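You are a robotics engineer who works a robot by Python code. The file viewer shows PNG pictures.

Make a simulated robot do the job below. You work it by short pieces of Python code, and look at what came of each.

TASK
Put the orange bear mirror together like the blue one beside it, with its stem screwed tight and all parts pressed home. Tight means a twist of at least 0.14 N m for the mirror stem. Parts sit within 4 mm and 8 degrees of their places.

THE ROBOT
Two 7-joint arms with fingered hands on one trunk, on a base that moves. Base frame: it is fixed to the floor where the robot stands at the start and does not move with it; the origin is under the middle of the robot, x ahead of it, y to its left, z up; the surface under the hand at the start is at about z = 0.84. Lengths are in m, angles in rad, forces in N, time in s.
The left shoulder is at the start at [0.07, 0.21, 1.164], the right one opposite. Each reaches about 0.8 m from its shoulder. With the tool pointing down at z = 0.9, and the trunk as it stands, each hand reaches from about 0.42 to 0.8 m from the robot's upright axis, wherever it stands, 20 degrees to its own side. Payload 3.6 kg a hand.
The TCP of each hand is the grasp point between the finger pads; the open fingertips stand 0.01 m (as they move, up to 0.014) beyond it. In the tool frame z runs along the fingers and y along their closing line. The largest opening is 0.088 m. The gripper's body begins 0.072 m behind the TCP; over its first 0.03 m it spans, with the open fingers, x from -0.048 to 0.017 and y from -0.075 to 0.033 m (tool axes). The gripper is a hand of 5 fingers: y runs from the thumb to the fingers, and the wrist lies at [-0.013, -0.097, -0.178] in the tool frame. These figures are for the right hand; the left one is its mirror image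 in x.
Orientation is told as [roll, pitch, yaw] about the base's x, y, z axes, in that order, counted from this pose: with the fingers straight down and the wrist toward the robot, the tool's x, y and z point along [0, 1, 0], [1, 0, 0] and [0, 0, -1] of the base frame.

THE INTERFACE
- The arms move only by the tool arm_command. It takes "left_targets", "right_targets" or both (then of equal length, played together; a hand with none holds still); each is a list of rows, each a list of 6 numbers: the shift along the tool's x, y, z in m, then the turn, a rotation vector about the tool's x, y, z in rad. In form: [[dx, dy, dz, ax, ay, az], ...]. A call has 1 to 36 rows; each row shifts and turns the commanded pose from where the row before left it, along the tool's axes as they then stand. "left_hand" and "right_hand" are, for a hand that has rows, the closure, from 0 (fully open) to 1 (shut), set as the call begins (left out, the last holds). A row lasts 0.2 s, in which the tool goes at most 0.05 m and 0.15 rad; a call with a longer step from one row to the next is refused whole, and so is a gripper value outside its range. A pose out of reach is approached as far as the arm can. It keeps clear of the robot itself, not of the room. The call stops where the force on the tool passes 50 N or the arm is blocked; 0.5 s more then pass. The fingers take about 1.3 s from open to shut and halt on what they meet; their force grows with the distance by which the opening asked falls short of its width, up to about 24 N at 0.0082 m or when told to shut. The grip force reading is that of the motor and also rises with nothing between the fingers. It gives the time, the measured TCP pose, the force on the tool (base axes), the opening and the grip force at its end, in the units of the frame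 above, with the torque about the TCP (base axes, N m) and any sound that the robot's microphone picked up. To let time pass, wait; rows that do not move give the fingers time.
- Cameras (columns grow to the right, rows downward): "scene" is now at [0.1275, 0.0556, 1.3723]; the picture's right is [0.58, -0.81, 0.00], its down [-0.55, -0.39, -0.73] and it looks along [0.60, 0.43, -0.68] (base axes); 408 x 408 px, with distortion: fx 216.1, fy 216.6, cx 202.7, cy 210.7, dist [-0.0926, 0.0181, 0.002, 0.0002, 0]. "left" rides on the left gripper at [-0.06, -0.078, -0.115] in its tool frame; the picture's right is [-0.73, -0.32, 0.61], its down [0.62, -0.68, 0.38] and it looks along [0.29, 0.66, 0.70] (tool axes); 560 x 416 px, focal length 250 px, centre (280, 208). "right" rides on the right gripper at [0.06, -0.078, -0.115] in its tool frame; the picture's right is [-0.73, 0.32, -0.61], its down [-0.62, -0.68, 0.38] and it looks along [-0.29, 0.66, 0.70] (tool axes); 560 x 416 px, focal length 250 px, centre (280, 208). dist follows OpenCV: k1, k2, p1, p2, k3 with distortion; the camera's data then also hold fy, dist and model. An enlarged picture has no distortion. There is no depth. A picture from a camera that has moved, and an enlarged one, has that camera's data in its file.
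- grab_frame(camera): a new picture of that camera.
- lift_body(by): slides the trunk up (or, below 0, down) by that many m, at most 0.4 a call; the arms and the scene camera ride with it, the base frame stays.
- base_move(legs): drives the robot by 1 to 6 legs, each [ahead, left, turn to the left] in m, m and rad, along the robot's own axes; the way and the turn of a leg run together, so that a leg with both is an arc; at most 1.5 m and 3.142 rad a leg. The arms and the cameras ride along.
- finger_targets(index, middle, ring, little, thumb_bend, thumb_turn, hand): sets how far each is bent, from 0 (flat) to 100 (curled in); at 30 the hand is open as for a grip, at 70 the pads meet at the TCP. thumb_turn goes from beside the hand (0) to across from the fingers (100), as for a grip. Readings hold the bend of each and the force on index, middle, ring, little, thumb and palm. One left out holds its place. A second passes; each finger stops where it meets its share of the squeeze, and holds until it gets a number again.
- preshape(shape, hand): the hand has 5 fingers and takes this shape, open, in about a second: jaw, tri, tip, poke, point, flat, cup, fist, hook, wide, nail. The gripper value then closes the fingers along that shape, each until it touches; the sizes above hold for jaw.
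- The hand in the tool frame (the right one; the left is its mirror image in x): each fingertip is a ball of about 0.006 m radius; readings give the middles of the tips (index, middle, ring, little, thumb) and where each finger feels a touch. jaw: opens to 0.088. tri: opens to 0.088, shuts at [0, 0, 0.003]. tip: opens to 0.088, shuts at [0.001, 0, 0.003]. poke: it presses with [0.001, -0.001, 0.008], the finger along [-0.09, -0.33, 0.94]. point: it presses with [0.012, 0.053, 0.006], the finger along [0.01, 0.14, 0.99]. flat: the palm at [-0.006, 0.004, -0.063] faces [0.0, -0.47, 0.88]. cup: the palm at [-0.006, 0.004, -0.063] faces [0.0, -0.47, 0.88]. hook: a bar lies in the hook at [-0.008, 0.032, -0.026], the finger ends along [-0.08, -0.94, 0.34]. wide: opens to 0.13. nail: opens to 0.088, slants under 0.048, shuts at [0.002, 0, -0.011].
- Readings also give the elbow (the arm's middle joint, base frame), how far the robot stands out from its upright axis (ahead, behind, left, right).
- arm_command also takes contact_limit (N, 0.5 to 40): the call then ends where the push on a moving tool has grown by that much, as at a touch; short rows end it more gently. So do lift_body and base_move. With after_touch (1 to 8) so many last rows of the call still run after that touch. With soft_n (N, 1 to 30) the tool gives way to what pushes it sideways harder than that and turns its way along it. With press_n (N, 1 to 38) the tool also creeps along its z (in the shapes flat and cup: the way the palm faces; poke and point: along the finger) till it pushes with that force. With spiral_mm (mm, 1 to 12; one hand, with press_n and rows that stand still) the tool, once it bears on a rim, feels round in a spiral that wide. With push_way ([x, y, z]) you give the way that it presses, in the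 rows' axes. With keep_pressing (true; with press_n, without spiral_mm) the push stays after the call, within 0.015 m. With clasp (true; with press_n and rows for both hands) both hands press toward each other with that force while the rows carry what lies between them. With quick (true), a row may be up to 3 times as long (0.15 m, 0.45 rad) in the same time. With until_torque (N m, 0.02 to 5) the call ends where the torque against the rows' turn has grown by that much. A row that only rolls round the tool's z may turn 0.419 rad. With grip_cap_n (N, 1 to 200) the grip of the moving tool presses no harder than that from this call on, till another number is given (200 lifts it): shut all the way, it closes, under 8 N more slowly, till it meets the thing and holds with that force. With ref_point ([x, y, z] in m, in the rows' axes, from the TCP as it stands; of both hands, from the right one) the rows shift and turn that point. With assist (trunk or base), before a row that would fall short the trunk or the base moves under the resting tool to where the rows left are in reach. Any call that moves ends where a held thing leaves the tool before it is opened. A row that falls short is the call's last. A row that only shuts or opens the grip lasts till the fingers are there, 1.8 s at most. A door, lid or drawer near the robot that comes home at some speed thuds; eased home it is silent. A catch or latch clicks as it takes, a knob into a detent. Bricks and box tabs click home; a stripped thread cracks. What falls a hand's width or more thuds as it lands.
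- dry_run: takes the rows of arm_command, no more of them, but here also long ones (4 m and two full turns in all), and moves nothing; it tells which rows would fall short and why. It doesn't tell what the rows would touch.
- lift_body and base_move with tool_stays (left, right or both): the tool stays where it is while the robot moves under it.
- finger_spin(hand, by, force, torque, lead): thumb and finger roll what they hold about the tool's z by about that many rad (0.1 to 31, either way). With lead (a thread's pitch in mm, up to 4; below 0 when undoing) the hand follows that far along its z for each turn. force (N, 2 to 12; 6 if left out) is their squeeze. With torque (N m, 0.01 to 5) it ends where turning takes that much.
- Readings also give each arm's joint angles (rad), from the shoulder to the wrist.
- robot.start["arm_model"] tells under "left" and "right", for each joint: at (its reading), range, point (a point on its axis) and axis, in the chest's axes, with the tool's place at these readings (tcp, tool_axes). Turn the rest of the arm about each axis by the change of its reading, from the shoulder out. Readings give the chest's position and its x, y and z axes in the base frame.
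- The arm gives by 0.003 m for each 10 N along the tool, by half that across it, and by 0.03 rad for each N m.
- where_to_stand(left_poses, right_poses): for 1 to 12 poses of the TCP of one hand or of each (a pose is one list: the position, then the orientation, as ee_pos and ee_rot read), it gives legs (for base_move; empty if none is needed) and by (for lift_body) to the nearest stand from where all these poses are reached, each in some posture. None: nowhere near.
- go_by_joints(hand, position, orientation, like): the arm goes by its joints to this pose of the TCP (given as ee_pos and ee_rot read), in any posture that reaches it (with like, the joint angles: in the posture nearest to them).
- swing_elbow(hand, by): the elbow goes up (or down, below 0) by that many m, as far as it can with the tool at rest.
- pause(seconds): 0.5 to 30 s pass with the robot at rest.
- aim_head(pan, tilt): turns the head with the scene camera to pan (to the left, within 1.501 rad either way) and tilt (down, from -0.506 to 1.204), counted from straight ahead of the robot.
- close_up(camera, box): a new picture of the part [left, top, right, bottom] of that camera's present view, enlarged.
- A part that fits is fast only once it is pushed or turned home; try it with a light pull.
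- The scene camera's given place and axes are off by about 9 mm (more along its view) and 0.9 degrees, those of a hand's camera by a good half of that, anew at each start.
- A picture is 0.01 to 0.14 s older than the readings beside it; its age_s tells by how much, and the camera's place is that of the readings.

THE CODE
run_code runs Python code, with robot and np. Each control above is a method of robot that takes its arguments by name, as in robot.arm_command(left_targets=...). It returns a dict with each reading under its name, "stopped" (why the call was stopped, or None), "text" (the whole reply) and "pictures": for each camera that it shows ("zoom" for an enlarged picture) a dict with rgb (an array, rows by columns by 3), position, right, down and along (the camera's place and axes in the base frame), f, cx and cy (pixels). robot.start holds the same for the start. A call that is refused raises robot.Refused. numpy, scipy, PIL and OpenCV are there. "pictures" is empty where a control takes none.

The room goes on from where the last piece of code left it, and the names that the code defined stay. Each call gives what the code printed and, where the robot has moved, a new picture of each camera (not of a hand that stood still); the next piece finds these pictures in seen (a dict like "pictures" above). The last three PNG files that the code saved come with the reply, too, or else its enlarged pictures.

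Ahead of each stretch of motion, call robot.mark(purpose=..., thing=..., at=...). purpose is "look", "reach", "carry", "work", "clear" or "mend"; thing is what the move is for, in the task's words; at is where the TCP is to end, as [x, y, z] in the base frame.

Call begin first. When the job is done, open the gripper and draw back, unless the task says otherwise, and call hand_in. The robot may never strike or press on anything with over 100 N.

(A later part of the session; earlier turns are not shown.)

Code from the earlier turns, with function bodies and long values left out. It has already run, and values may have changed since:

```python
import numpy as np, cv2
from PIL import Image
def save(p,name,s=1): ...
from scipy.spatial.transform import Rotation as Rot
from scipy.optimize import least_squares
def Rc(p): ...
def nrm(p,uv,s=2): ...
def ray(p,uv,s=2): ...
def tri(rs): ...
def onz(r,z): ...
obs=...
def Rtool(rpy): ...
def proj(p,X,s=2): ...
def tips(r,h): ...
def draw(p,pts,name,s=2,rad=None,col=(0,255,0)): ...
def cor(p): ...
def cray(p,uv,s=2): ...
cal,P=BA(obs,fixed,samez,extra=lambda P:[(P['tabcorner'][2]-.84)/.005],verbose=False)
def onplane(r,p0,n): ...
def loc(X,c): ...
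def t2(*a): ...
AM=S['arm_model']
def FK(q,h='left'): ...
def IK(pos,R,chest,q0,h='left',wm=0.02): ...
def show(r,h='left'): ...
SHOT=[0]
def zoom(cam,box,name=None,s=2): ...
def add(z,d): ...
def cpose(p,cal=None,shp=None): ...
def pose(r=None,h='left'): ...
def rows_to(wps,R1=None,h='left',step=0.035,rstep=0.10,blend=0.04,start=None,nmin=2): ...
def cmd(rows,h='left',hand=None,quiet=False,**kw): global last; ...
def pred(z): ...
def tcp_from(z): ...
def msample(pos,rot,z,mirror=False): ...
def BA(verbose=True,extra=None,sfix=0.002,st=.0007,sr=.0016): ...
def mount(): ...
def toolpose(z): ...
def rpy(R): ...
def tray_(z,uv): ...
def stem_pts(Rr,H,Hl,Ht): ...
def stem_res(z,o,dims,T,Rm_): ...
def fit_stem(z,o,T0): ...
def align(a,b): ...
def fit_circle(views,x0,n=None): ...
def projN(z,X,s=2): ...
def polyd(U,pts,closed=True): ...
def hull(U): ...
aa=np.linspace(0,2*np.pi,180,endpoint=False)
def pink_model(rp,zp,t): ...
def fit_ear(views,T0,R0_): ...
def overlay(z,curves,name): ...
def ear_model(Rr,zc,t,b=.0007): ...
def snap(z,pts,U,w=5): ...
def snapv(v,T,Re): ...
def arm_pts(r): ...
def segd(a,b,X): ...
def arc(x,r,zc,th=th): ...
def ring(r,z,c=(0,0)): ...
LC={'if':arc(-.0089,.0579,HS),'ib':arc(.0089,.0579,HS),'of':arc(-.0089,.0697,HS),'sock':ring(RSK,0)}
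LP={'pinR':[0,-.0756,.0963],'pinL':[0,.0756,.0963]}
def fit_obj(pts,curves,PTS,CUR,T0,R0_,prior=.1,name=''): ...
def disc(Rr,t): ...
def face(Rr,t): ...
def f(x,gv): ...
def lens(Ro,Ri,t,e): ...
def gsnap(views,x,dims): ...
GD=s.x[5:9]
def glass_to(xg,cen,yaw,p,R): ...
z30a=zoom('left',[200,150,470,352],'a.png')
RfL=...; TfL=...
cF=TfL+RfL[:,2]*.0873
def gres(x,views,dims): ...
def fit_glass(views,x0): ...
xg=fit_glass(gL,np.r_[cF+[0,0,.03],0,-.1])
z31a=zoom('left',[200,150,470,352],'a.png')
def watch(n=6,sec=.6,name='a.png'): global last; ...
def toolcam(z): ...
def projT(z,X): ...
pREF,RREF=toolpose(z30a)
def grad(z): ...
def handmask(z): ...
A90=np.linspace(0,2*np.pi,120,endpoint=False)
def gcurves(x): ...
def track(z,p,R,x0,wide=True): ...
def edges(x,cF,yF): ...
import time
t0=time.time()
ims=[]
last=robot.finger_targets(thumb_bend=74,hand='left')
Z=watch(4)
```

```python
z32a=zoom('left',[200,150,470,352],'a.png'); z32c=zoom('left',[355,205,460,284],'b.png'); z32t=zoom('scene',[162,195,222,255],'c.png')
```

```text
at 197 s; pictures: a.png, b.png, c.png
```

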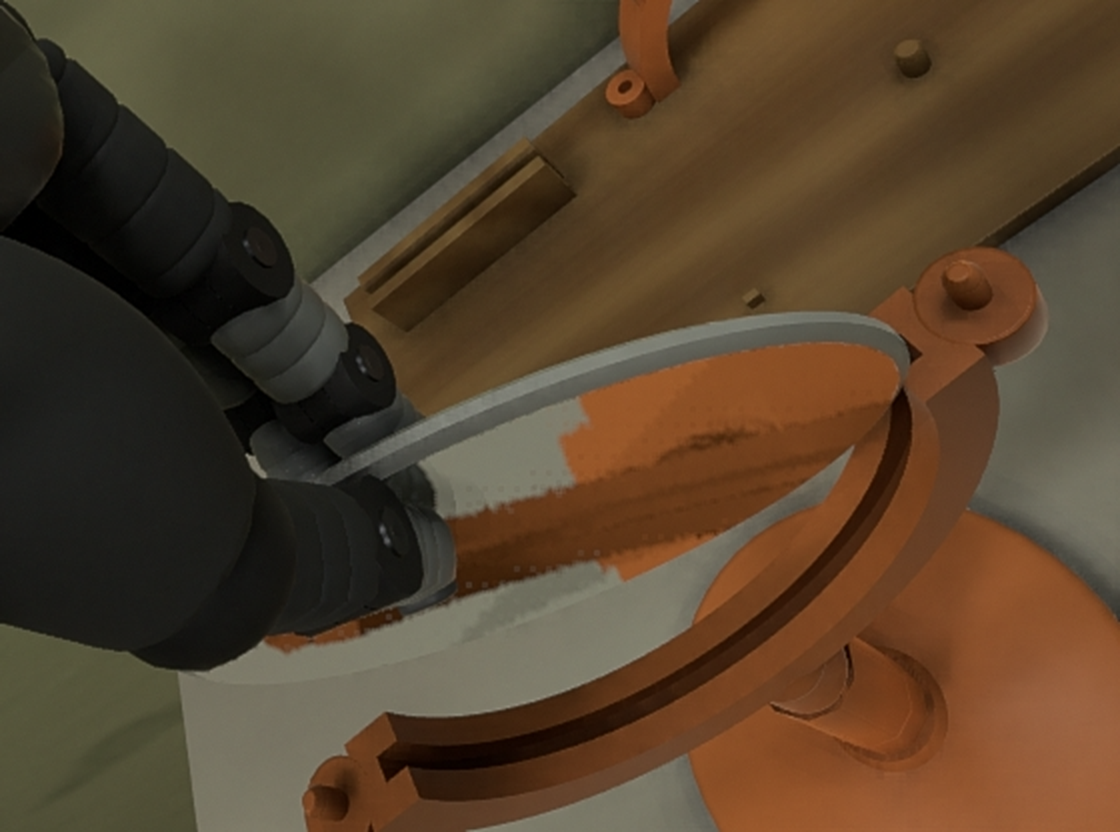

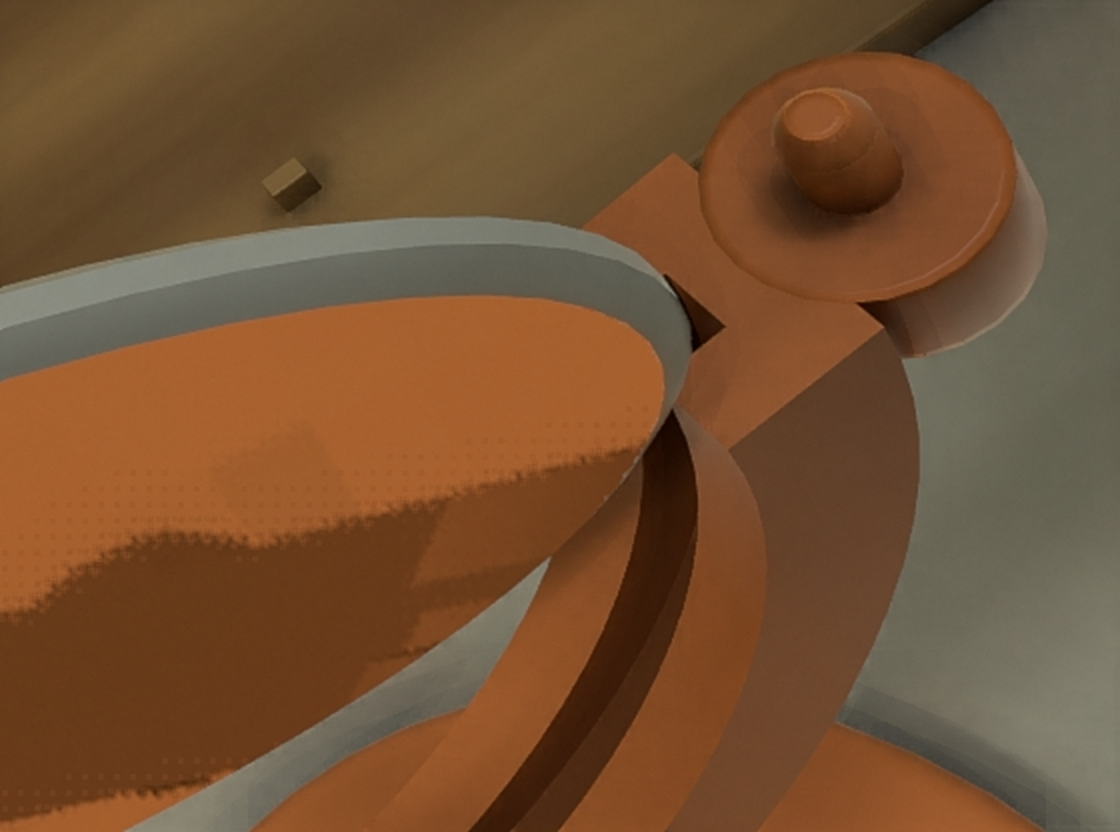

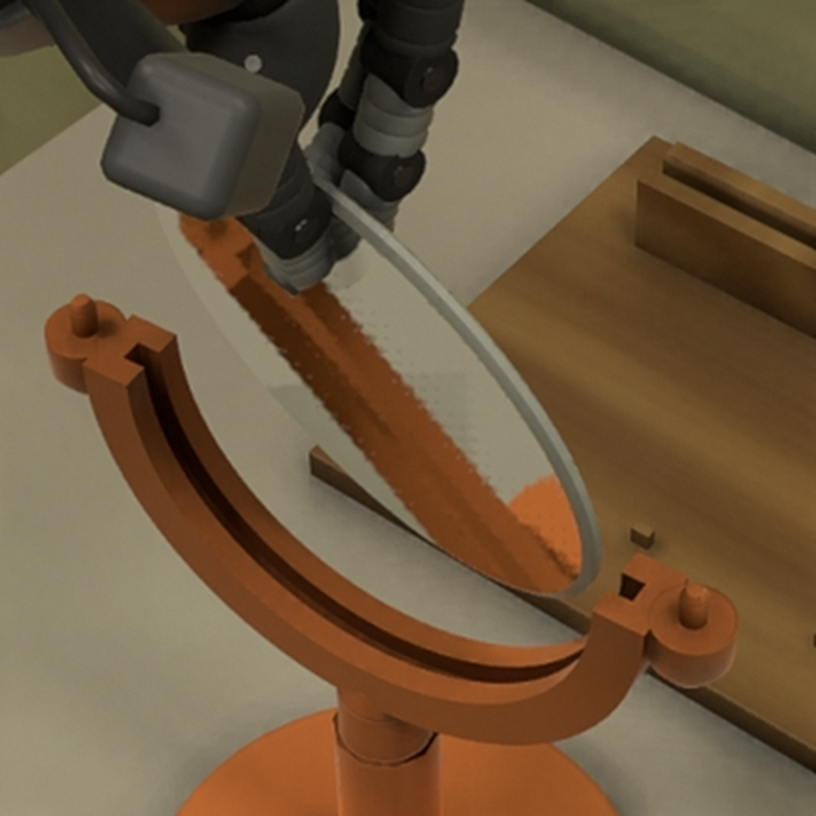

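```python
add(z32a,{'holdBL':(406,331),'holdBR':(577,194),'holdTR':(544,164),'holeL':(625,87),'footLi':(681,85)})
BA(verbose=False); p,R=toolpose(z32a); print(p,rpy(R))
fL=[(z32c,{'pinR':(813,115),'Rof':(884,327),'Rob':(674,153),'Rif':(729,449),'Rg_of':(725,327)}),(z32a,{'Lif':(417,798),'Lib':(386,712),'Lob':(345,748),'Lg_if':(406,767),'Lg_ib':(396,740),'Lg_of':(386,782),'Lg_ob':(377,756),'pinL':(309,801)})]
TfL,RfL=fit_obj(fL,[(z32a,{'of':[(998,400),(976,490),(926,565),(851,635),(700,743),(560,801),(470,824)]})],LP,LC,TfL,RfL,prior=.01,name='frame left cam'); cF=TfL+RfL[:,2]*.0873; yF=Rot.from_matrix(RfL).as_euler('xyz')[2]; print(cF)
gL=[(z32a,[(400,430),(500,387),(600,352),(700,324),(800,312),(860,315),(900,335)],[(430,455),(530,412),(620,380),(720,354),(820,342),(880,352),(898,385),(850,447),(760,508),(640,574),(300,680),(240,684)]),
(z32c,[(50,274),(200,242),(350,221),(470,217),(580,230),(650,260),(688,320),(685,375)],[(50,367),(200,328),(350,303),(470,295),(570,303),(635,330),(664,385),(645,445),(550,557),(450,632),(330,713),(200,792)])]
xg=fit_glass(gL,np.r_[cF+[0.003,0,.03],-.25,-.1]); xg=fit_glass(gsnap(gL,xg,GD),xg); print('in tool',R.T@(xg[:3]-p),'rel',xg[:3]-cF,edges(xg,cF,yF))
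p1,R1=glass_to(xg,cF+[0,0,.031],yF,p,R); print(p1,rpy(R1))
rw=rows_to([p1],R1,start=(p,R),step=.006,rstep=.05); print(len(rw),robot.dry_run(left_targets=rw)['text'])
M=xg[:3]+lens(*GD)@Rot.from_euler('yz',[xg[3],xg[4]]).as_matrix().T
overlay(z32a,[projN(z32a,M[:180]),hull(projN(z32a,M))],'a.png')
```

```text
res trayFL ('left', 2) [0.8548 0.2744]
  res holdBR ('scene', 0) [-1.2874  0.3915]
  res trayBR ('left', 0) [-1.2143 -0.3766]
  res footRi ('right', 0) [-0.3772  1.1725]
[0.3257 0.3163 1.087 ] [ 0.0067 -0.0981 -0.0192]
frame left cam T [0.3267 0.3135 0.9239] rpy [-0.013  -0.0089  0.0684] rms 1.48 sd [0.0003 0.0006 0.0004 0.0073 0.0042 0.0035]
[0.3258 0.3146 1.0112]
glass [ 0.3274  0.3156  1.0387 -0.2138 -0.1385] 1.73
glass [ 0.3275  0.3156  1.0384 -0.2129 -0.1379] 1.38
in tool [-0.001  -0.003   0.0486] rel [0.0016 0.001  0.0272] [array([18.6, 56.5,  3.5]), array([ -5.2, -56.8,   3.5])]
[0.3343 0.3156 1.0901] [0.0319 0.1134 0.1873]
9 every row is in reach
left fingertips at the last pose, as now bent (base frame): [[0.331, 0.31, 1.09], [0.33, 0.322, 1.092], [0.333, 0.335, 1.147], [0.331, 0.345, 1.151], [0.319, 0.314, 1.089]]
at 197 s; pictures: scene, a.png
```

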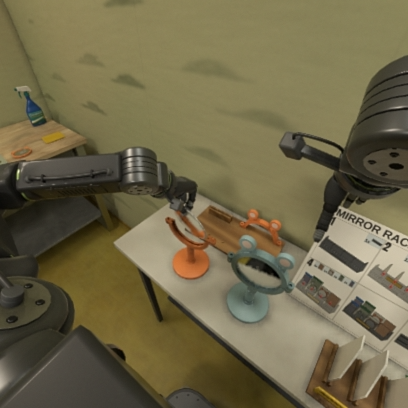

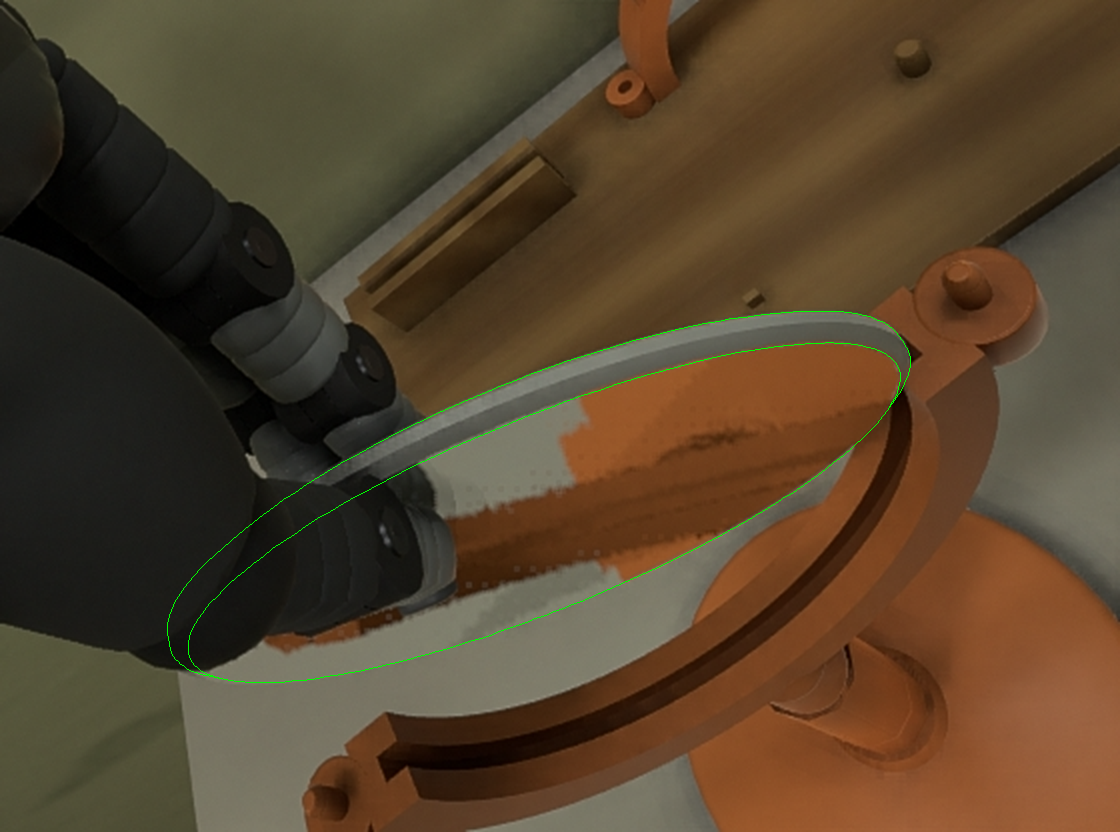

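```python
robot.mark(purpose='carry',thing='mirror glass',at=[0.334,0.316,1.059])
rw=rows_to([(p+p1)/2+[0,0,.004],p1],R1,start=(p,R),step=.006,rstep=.05,blend=.004)
r=cmd(rw); print(r['left_fingertips'],r['left_finger forces'])
z33a=zoom('left',[200,150,470,352],'a.png'); pred(z33a); z33c=zoom('left',[350,200,470,290],'b.png'); z33t=zoom('scene',[162,195,222,255],'c.png')
```

```text
t 199.7 stop None | pos [0.3344 0.3162 1.0912] rot [0.036, 0.118, 0.186] F [0.3, 0.1, -1.1] M [0.01, -0.03, 0.0] gap 0.0001 grip 11.5 elbow [0.043, 0.5045, 1.2523]
[[-0.0051, -0.0047, 0.0008], [0.0066, -0.0026, 0.0001], [0.0209, -0.0039, -0.0557], [0.0312, -0.0045, -0.0593], [0.0015, -0.0149, 0.0034]] [7.4, 4.5, 0.0, 0.1, 11.9, 0.0]
{'stem_tip': [378, 266], 'trayFL': [431, 414], 'holdBL': [394, 142], 'holdBR': [585, 17], 'ear1': [594, 242], 'ear2': [749, 157], 'stud': [799, 564], 'tabcorner': [121, 188]}
at 200 s; pictures: scene, left, a.png, b.png, c.png
```

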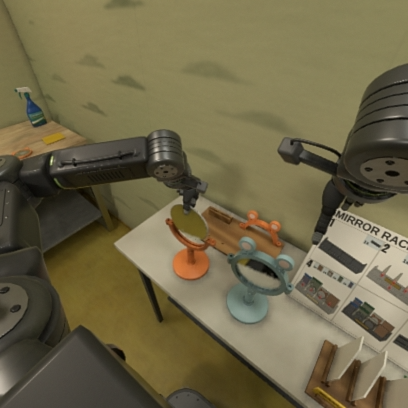

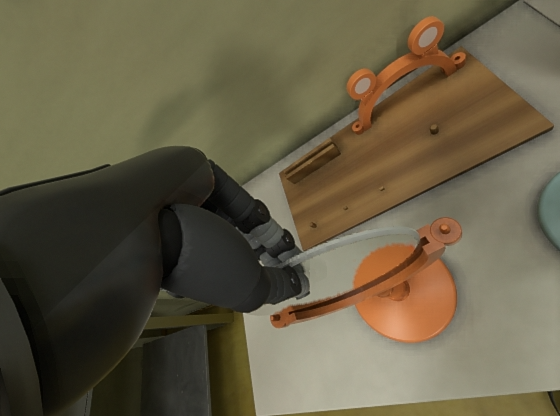

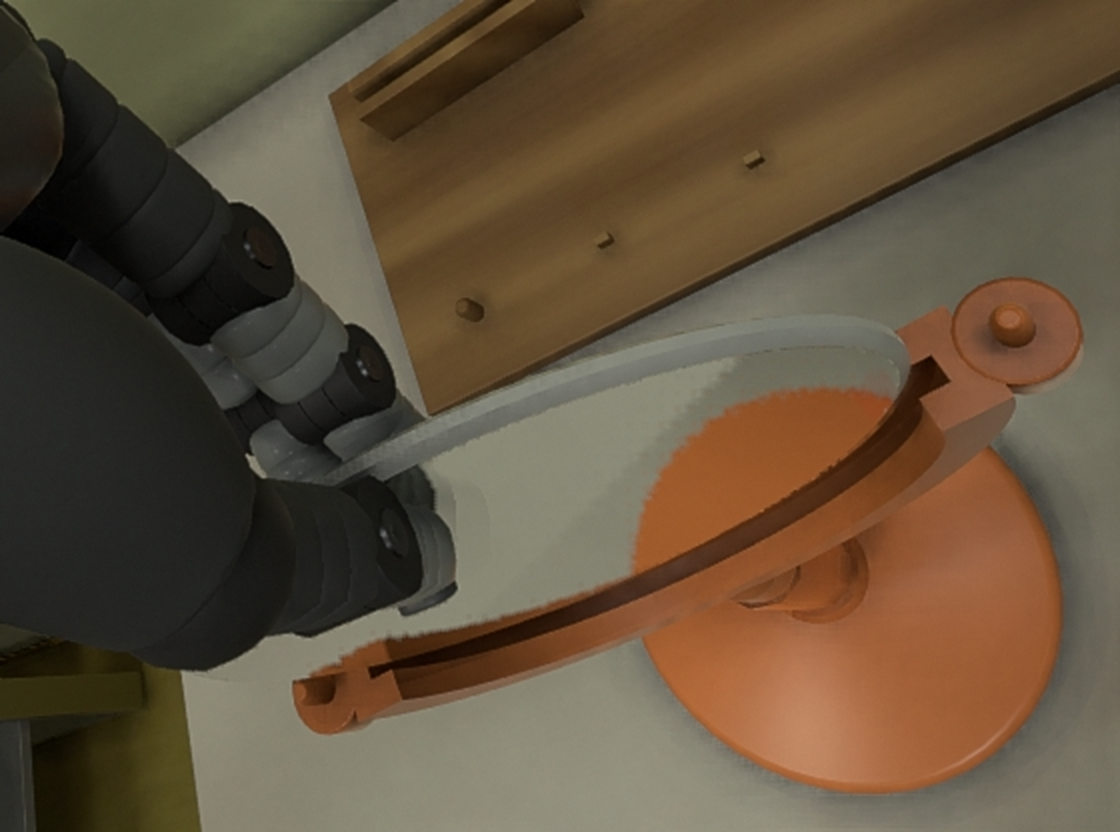

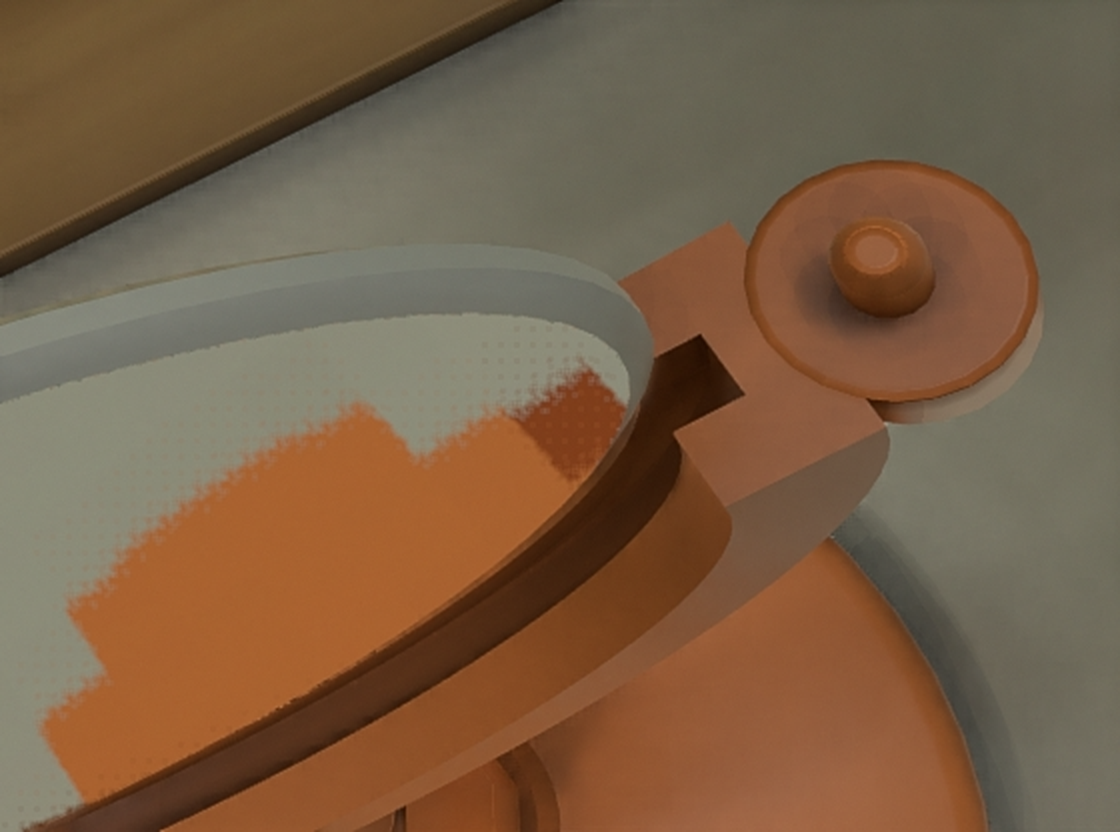

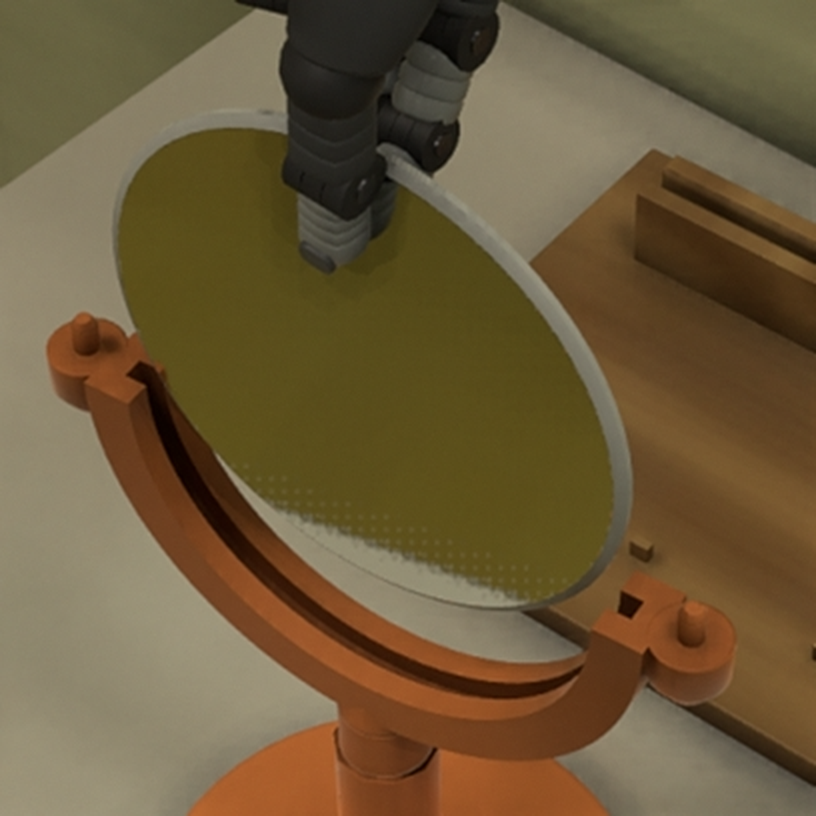

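```python
pg,Rgt=p,R; Gt=R.T@(xg[:3]-p); GR=R.T@Rot.from_euler('yz',[xg[3],xg[4]]).as_matrix()
add(z33a,{'holdBL':(393,139),'holdBR':(584,14),'trayFL':(429,414)})
BA(verbose=False); p,R=toolpose(z33a); print(p,rpy(R))
fL=[(z33c,{'pinR':(873,248),'Rof':(884,424),'Rob':(729,222),'Rif':(725,507),'Rg_of':(745,393),'Rg_ob':(701,334),'Rg_if':(674,431)}),(z33a,{'Lif':(402,699),'Lof':(359,723),'pinL':(299,690),'Lg_if':(394,671),'Lg_of':(373,678)})]
TfL,RfL=fit_obj(fL,[(z33a,{'of':[(1012,415),(985,450),(900,513),(800,565),(700,612),(600,655),(480,696),(400,716)]})],LP,LC,TfL,Rot.from_euler('z',.07).as_matrix(),prior=.005,name='frame left cam'); cF=TfL+RfL[:,2]*.0873; yF=Rot.from_matrix(RfL).as_euler('xyz')[2]; print(cF)
n=R@GR[:,0]; xg=np.r_[p+R@Gt,-np.arcsin(n[2]),np.arctan2(n[1],n[0])]; print(xg,edges(xg,cF,yF))
gL=[(z33a,[(500,389),(600,354),(700,326),(800,314),(860,317),(900,337)],[(430,457),(530,413),(620,382),(720,356),(820,344),(880,354)]),
(z33c,[(100,297),(250,264),(400,245),(520,250),(600,275),(645,325),(652,375),(620,440)],[(100,372),(250,333),(400,315),(520,315),(590,335),(625,375),(622,425),(560,510),(450,597),(340,675)])]
xg2=fit_glass(gsnap(gL,xg,GD),xg); print(edges(xg2,cF,yF))
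# scene camera cross-check
add(z33t,{'holdBL':(636,258)})
TfS,RfS=fit_obj([(z33t,{'pinL':(84,318),'Lif':(129,404),'Lof':(87,380),'Lg_if':(146,385),'Lg_of':(126,374),'pinR':(693,606),'Rif':(593,626),'Rof':(645,653),'Rib':(637,572),'Rg_if':(608,608),'Rg_of':(632,619),'Rg_ob':(644,602)})],[],LP,LC,TfL,RfL,prior=.005,name='frame scene')
gS=[(z33t,[(113,235),(128,170),(170,125),(230,109),(470,217),(545,290),(605,385),(632,480),(622,555),(580,594)],[(118,235),(138,175),(185,136),(240,127),(460,232),(535,305),(592,395),(613,480),(600,555),(560,595),(500,606),(420,585),(220,455),(140,335)])]
xs=fit_glass(gS,xg); xs=fit_glass(gsnap(gS,xs,GD),xs); print(edges(xs,TfS+RfS[:,2]*.0873,Rot.from_matrix(RfS).as_euler('xyz')[2]))
```

```text
res trayFL ('left', 2) [0.8306 0.3137]
  res holdBR ('scene', 0) [-1.2678  0.3903]
  res trayBR ('left', 0) [-1.2106 -0.3787]
  res footRi ('right', 0) [-0.3831  1.1732]
[0.3344 0.3168 1.091 ] [0.0344 0.1185 0.186 ]
frame left cam T [0.3256 0.3146 0.9231] rpy [0.0012 0.0075 0.0748] rms 1.25 sd [0.0003 0.0006 0.0005 0.0068 0.0038 0.0019]
[0.3262 0.3145 1.0104]
[0.3257 0.3158 1.0431 0.0053 0.0669] [array([-0.1, 59.2,  8.5]), array([ -1. , -56.6,   8.5])]
glass [0.3276 0.3163 1.0363 0.0097 0.0557] 1.68
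[array([ 2.4, 59.5,  1.7]), array([  0.2, -56.2,   1.7])]
frame scene T [0.3266 0.3145 0.9225] rpy [0.0032 0.0091 0.0758] rms 0.98 sd [0.0016 0.0017 0.002  0.0079 0.0097 0.0058]
glass [ 0.3262  0.3152  1.0446 -0.0116  0.0561] 2.28
glass [ 0.3266  0.3157  1.0442 -0.0069  0.0616] 2.01
[array([ 0.3, 59.4, 10.1]), array([ -1.4, -56.4,  10.1])]
at 200 s; pictures: none, as the robot has not moved
```

```python
xm=xg.copy(); xm[4]=.064; xm[3]=0.0
p1,R1=glass_to(xm,cF+[0,0,.029],yF,p,R)
rw=rows_to([p1],R1,start=(p,R),step=.004); dn=R1.T@np.array([0,0,-1.])
r=cmd(rw+[list(dn*.002)+[0,0,0]]*18,contact_limit=3); print(r['left_fingertips'],r['left_finger forces'],r['text'].split('head pan')[1])
z34a=zoom('left',[200,150,470,352],'a.png'); pred(z34a); z34t=zoom('scene',[162,200,222,260],'c.png')
```

```text
t 204.3 stop stopped in row 20 (left hand): the force on the tool changed by as much as was asked; the commanded pose now lies on the row's line, as far along as the tool got | pos [0.3353 0.3136 1.0557] rot [0.034, 0.118, 0.196] F [0.1, 0.1, 0.7] M [0.01, -0.05, 0.02] gap 0.0001 grip 12.4 elbow [0.0434, 0.5019, 1.2451]
[[-0.0048, -0.0054, 0.0011], [0.0078, -0.0027, 0.0001], [0.0209, -0.0039, -0.0557], [0.0312, -0.0045, -0.0593], [0.0018, -0.0153, 0.0038]] [8.1, 4.7, 0.0, 0.0, 12.4, 0.0] , tilt: [0.62, 0.745]
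stopped in row 20 (left hand): the force on the tool changed by as much as was asked; the commanded pose now lies on the row's line, as far along as the tool got
{'stem_tip': [308, 237], 'trayFL': [373, 398], 'holdBL': [342, 111], 'ear1': [542, 214], 'ear2': [706, 122], 'stud': [749, 560], 'tabcorner': [68, 162]}
at 204 s; pictures: scene, left, a.png, c.png
```

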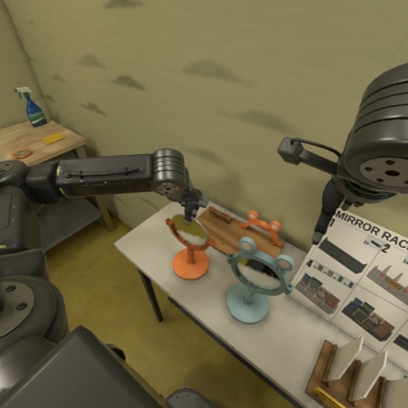

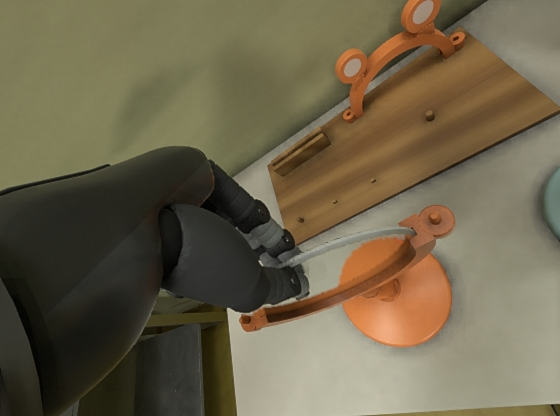

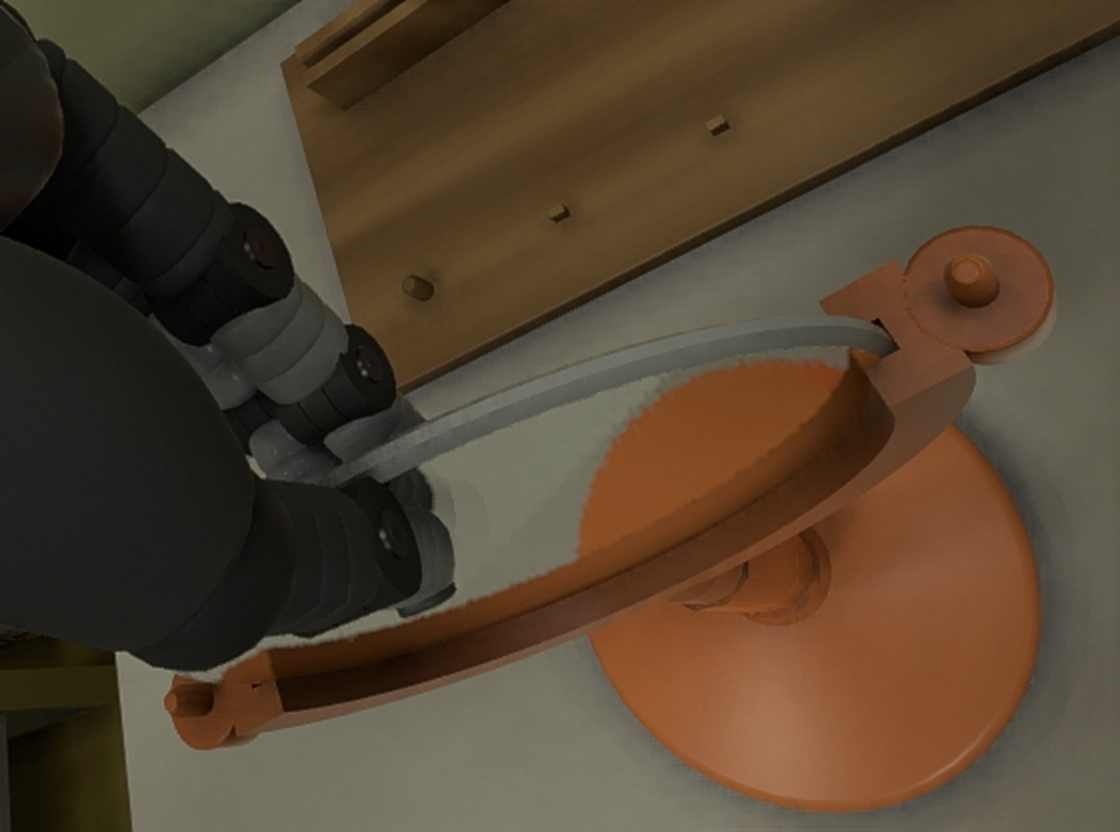

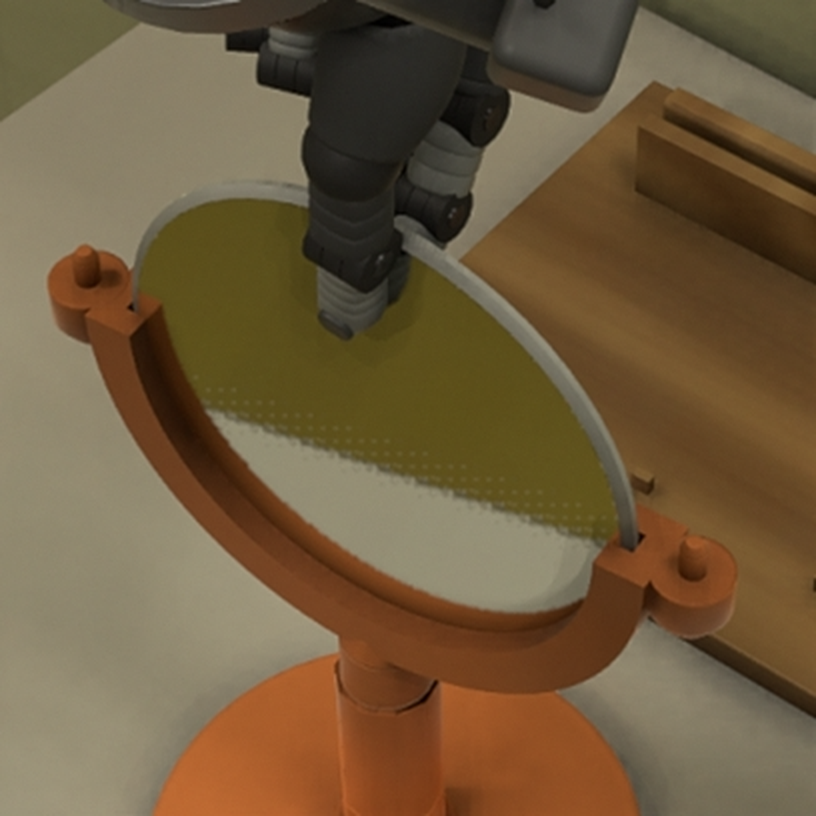

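```python
RFm=Rot.from_euler('z',.074).as_matrix(); cF=np.array([.3262,.3145,1.0104])
OB=np.vstack([cF+np.c_[np.zeros(60),.0628*np.cos(aa[:90:1][::1][:60]*1.5),.0628*np.sin(aa[:60]*1.5)]@RFm.T,cF+np.array([[0,.08,.009],[0,-.08,.009]])@RFm.T])
BL2=np.vstack([[.315,.14,1.082]+.019*np.c_[0*aa[::10],np.cos(aa[::10]),np.sin(aa[::10])],[[.315,.183,1.024]]])
def clear(A): return min(segd(A[3],A[4],o) for o in OB).round(3),min(segd(A[4],A[5],o) for o in OB).round(3),min(segd(A[4],A[5],o) for o in BL2).round(3)
def IKe(pos,R,chest,q0,ez):
    rg=np.array(AM['left']['range'])
    def f(q):
        p_,Rr,pts=FK(q); return np.r_[(p_+chest-pos)*100,Rot.from_matrix(Rr@R.T).as_rotvec()*20,(pts[3][2]+chest[2]-ez)*3]
    s=least_squares(f,np.clip(q0,rg[:,0]+1e-3,rg[:,1]-1e-3),bounds=(rg[:,0],rg[:,1])); q=s.x
    return q,np.linalg.norm(s.fun[:6]),np.min(np.minimum(q-rg[:,0],rg[:,1]-q)),FK(q)[2]+chest
ch=np.array(last['chest position']); print(ch,last['trunk travel left (down, up)'])
for dz in (0,.1):
  for z_ in (.917,1.0):
    for ez in (1.10,1.15,1.2,1.25,1.3):
        q,e,m,A=IKe(np.array([.571,.178,z_]),Rtool([0,0,-.02]),ch+[0,0,dz],np.array([1.18,.45,-1.42,1.01,.86,-.84,.74]),ez); print(dz,z_,np.round(q,2),round(e,3),round(m,2),np.round(A[3],3),clear(A))
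```

```text
[-0.1192  0.0024  1.2696] [-0.805, 0.135]
0 0.917 [ 0.89  0.3  -0.72  0.99  0.47 -1.03  0.42] 0.0 0.39 [0.196 0.282 1.1  ] (np.float64(0.046), np.float64(0.035), np.float64(0.09))
0 0.917 [ 1.11  0.43 -1.28  0.99  0.79 -0.88  0.68] 0.0 0.54 [0.214 0.314 1.15 ] (np.float64(0.058), np.float64(0.054), np.float64(0.113))
0 0.917 [ 1.35  0.44 -1.79  0.99  1.06 -0.7   0.87] 0.0 0.72 [0.23  0.315 1.2  ] (np.float64(0.095), np.float64(0.088), np.float64(0.125))
0 0.917 [ 1.57  0.33 -2.32  0.99  1.37 -0.47  1.02] 0.0 0.25 [0.246 0.29  1.25 ] (np.float64(0.139), np.float64(0.123), np.float64(0.131))
0 0.917 [ 1.65  0.24 -2.57  0.99  1.56 -0.35  1.05] 0.003 0.0 [0.252 0.269 1.269] (np.float64(0.159), np.float64(0.135), np.float64(0.131))
0 1.0 [ 0.89  0.2  -0.41  1.15  0.3  -1.31  0.27] 0.0 0.11 [0.201 0.262 1.1  ] (np.float64(0.065), np.float64(0.065), np.float64(0.086))
0 1.0 [ 1.08  0.43 -0.95  1.15  0.67 -1.16  0.56] 0.0 0.25 [0.212 0.319 1.15 ] (np.float64(0.08), np.float64(0.08), np.float64(0.131))
0 1.0 [ 1.3   0.52 -1.38  1.15  0.92 -1.    0.73] 0.0 0.41 [0.221 0.338 1.2  ] (np.float64(0.116), np.float64(0.115), np.float64(0.152))
0 1.0 [ 1.52  0.51 -1.81  1.15  1.15 -0.82  0.86] 0.0 0.59 [0.23  0.336 1.25 ] (np.float64(0.155), np.float64(0.149), np.float64(0.165))
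0 1.0 [ 1.73  0.42 -2.25  1.15  1.41 -0.61  0.96] 0.0 0.32 [0.238 0.314 1.3  ] (np.float64(0.196), np.float64(0.178), np.float64(0.172))
0.1 0.917 [ 0.84 -0.03 -0.02  0.51 -0.01 -0.71  0.02] 0.024 0.37 [0.196 0.202 1.186] (np.float64(0.119), np.float64(0.102), np.float64(0.056))
0.1 0.917 [ 0.84 -0.03 -0.02  0.51 -0.01 -0.7   0.02] 0.01 0.37 [0.197 0.202 1.187] (np.float64(0.119), np.float64(0.102), np.float64(0.056))
0.1 0.917 [ 0.92  0.15 -0.81  0.51  0.52 -0.65  0.34] 0.0 0.47 [0.205 0.236 1.2  ] (np.float64(0.107), np.float64(0.093), np.float64(0.085))
0.1 0.917 [ 1.22  0.18 -2.13  0.51  1.49 -0.38  0.67] 0.0 0.44 [0.231 0.242 1.25 ] (np.float64(0.147), np.float64(0.126), np.float64(0.116))
0.1 0.917 [ 1.29  0.1  -2.57  0.51  1.96 -0.27  0.62] 0.009 0.0 [0.238 0.227 1.263] (np.float64(0.165), np.float64(0.138), np.float64(0.119))
0.1 1.0 [ 0.76 -0.02 -0.02  0.94 -0.01 -1.06  0.02] 0.009 0.36 [0.182 0.203 1.169] (np.float64(0.13), np.float64(0.125), np.float64(0.076))
0.1 1.0 [ 0.76 -0.02 -0.02  0.94 -0.01 -1.06  0.02] 0.003 0.36 [0.182 0.203 1.169] (np.float64(0.13), np.float64(0.125), np.float64(0.076))
0.1 1.0 [ 0.9   0.29 -0.77  0.94  0.49 -0.97  0.44] 0.0 0.45 [0.196 0.281 1.2  ] (np.float64(0.118), np.float64(0.116), np.float64(0.126))
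0.1 1.0 [ 1.12  0.41 -1.36  0.94  0.82 -0.81  0.7 ] 0.0 0.6 [0.216 0.308 1.25 ] (np.float64(0.15), np.float64(0.144), np.float64(0.155))
0.1 1.0 [ 1.36  0.4  -1.89  0.94  1.11 -0.63  0.89] 0.0 0.67 [0.234 0.306 1.3  ] (np.float64(0.191), np.float64(0.174), np.float64(0.17))
at 204 s; pictures: none, as the robot has not moved
```

```python
p,R=toolpose(z34a); p=(p+np.array(last['left_ee_pos']))/2
robot.mark(purpose='clear',thing='mirror glass',at=[0.335,0.314,1.11])
last=robot.finger_targets(index=55,middle=55,thumb_bend=54,hand='left'); SHOT[0]+=1; show(last); print(last['left_fingertips'],last['left_finger forces'])
cu=(P['holeL']+P['holeR'])/2; du=P['holeL']-P['holeR']; yu=np.arctan2(-du[0],du[1]); print(cu,yu,np.linalg.norm(du))
RU=Rtool([0,0,yu])
robot.mark(purpose='reach',thing='upper frame half',at=[float(cu[0]),float(cu[1]),0.917])
rw=rows_to([[p[0]+.003,p[1],1.125],[.55,.19,1.125],[cu[0],cu[1],1.04]],RU,start=(p,R),step=.026,blend=.04)
d=robot.dry_run(left_targets=rw)['text']; print(len(rw),d)
assert d.startswith('every') and max(last['left_finger forces'])<1
r=cmd(rw); print(clear(arm_pts(r)))
z35a=zoom('left',[240,170,480,350],'a.png'); pred(z35a); z35t=zoom('scene',[155,195,230,285],'c.png')
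```

```text
t 205.7 stop None | pos [0.3351 0.3134 1.0556] rot [0.034, 0.118, 0.196] F [0.1, 0.3, 0.2] M [0.02, 0.01, 0.0] gap 0.0306 grip 0.0 elbow [0.0434, 0.5019, 1.2451]
[[-0.0047, 0.0191, 0.0035], [0.009, 0.0226, 0.0039], [0.0209, -0.0039, -0.0557], [0.0312, -0.0045, -0.0593], [0.0029, -0.0238, 0.0024]] [0.0, 0.0, 0.0, 0.0, 0.1, 0.1]
[0.5693 0.1785 0.8622] -0.01873930480872002 0.1515970354250898
21 every row is in reach
left fingertips at the last pose, as now bent (base frame): [[0.59, 0.175, 1.037], [0.592, 0.189, 1.036], [0.566, 0.201, 1.095], [0.565, 0.211, 1.099], [0.546, 0.184, 1.038]]
t 210.3 stop None | pos [0.5714 0.1803 1.04  ] rot [0.001, -0.004, -0.013] F [-0.2, 0.6, 0.2] M [0.01, 0.0, -0.02] gap 0.0319 grip 0.1 elbow [0.2247, 0.3508, 1.2595]
(np.float64(0.174), np.float64(0.171), np.float64(0.186))
{'holdBL': [71, 1072], 'holdBR': [343, 919], 'holeL': [423, 756], 'holeR': [996, 414], 'tabL': [409, 669], 'tabR': [781, 438], 'trayBR': [996, 295], 'footLo': [480, 782], 'footLi': [519, 759], 'padLof': [410, 719], 'padLob': [387, 665], 'holdTR': [284, 926], 'lowLib': [496, 1089], 'padLif': [479, 678], 'padLib': [451, 626], 'padRif': [775, 499], 'padRib': [736, 443], 'padRof': [859, 446], 'padRob': [817, 395], 'footRi': [956, 508], 'footRo': [1008, 476], 'lowLob': [437, 1115]}
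at 210 s; pictures: scene, left, a.png, c.png
```

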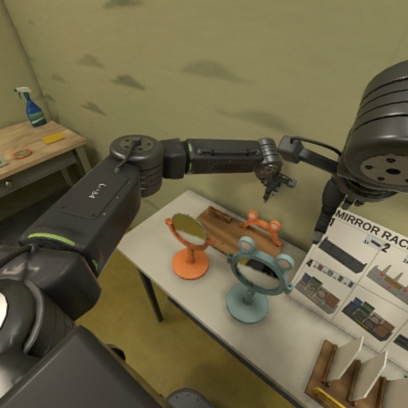

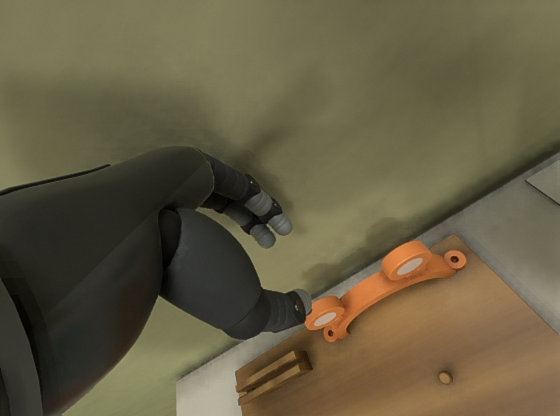

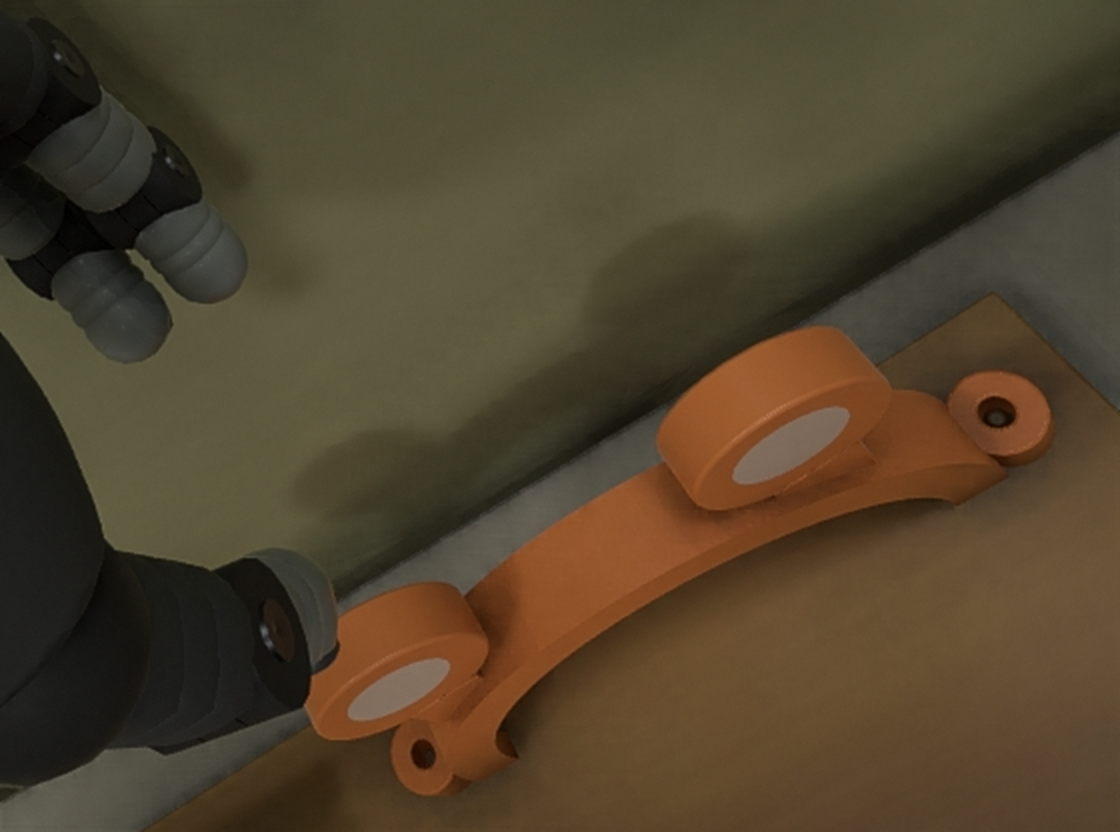

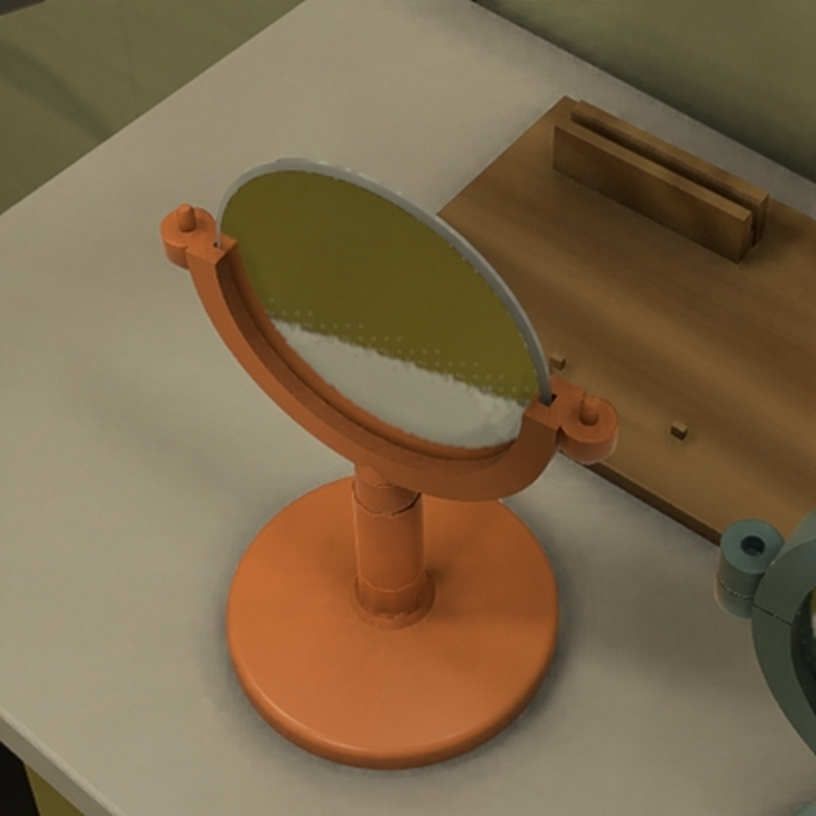

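```python
add(z35a,{'holdBR':(341,920),'holeL':(422,754),'holeR':(996,412),'trayBR':(994,293),'footLi':(518,757),'footRi':(955,505),'footRo':(1008,474)}); obs['holdBR'].pop()
BA(verbose=['holeL','holeR']); p,R=toolpose(z35a); print(p,rpy(R))
cu=(P['holeL']+P['holeR'])/2
g5=np.array([cu[0]+.001,cu[1]-.002,.918])
r=cmd(rows_to([g5+[0,0,.045]],RU,start=(p,R),step=.02)); A=arm_pts(r); print(clear(A))
q,e,m,A2=IKe(g5,RU,np.array(r['chest position']),np.array(r['left_joint angles']),A[3][2]-.03); print('expected at grip',clear(A2))
if min(clear(A2))>.07:
    r=cmd(rows_to([g5],RU,start=(g5+[0,0,.045],RU),step=.01),contact_limit=4); print(clear(arm_pts(r)),r['left_finger forces'])
z36a=zoom('left',[200,100,480,310],'a.png'); pred(z36a); z36r=zoom('right',[110,105,210,180],'c.png')
```

```text
res trayFL ('left', 2) [0.8315 0.3128]
  res holdBR ('scene', 0) [-1.2653  0.3906]
  res trayBR ('left', 0) [-1.2404 -0.3638]
  res footRi ('right', 0) [-0.3655  1.1667]
left [-0.0021  0.0002  0.0082  0.0004 -0.0007 -0.0013] [0.0004 0.0004 0.001  0.0013 0.0013 0.0013]
('scene', 64) (('left', 67), array([ 0.1,  0.3, -0. , -0.5,  0.2, -0. ]))
holeL [0.5708 0.2543 0.8622] [0.0008 0.0005 0.0009]
holeR [0.5679 0.1027 0.8621] [0.0009 0.0005 0.0009]
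[0.5688 0.1794 1.0402] [ 0.0032 -0.0054 -0.0112]
t 212.0 stop None | pos [0.5712 0.1774 0.9618] rot [0.0, 0.001, -0.022] F [-0.2, 0.5, -0.7] M [0.03, 0.03, -0.01] gap 0.0319 grip 0.1 elbow [0.2273, 0.3349, 1.214]
(np.float64(0.119), np.float64(0.114), np.float64(0.143))
expected at grip (np.float64(0.085), np.float64(0.079), np.float64(0.123))
t 214.5 stop None | pos [0.572  0.1769 0.9184] rot [0.0, -0.001, -0.022] F [-0.4, -0.5, -0.6] M [-0.01, 0.0, 0.01] gap 0.0319 grip 0.1 elbow [0.2271, 0.3201, 1.1938]
(np.float64(0.093), np.float64(0.086), np.float64(0.125)) [0.0, 0.1, 0.0, 0.0, 0.0, 0.0]
{'holdBR': [152, 1117], 'holeL': [236, 917], 'holeR': [908, 455], 'tabL': [119, 797], 'tabR': [575, 445], 'trayBR': [916, 322], 'footLo': [308, 948], 'footLi': [351, 920], 'padLof': [135, 865], 'padLob': [122, 796], 'padLif': [215, 808], 'padLib': [195, 741], 'padRif': [578, 541], 'padRib': [537, 474], 'padRof': [687, 458], 'padRob': [640, 398], 'footRi': [862, 584], 'footRo': [927, 540]}
at 214 s; pictures: scene, left, a.png, c.png
```

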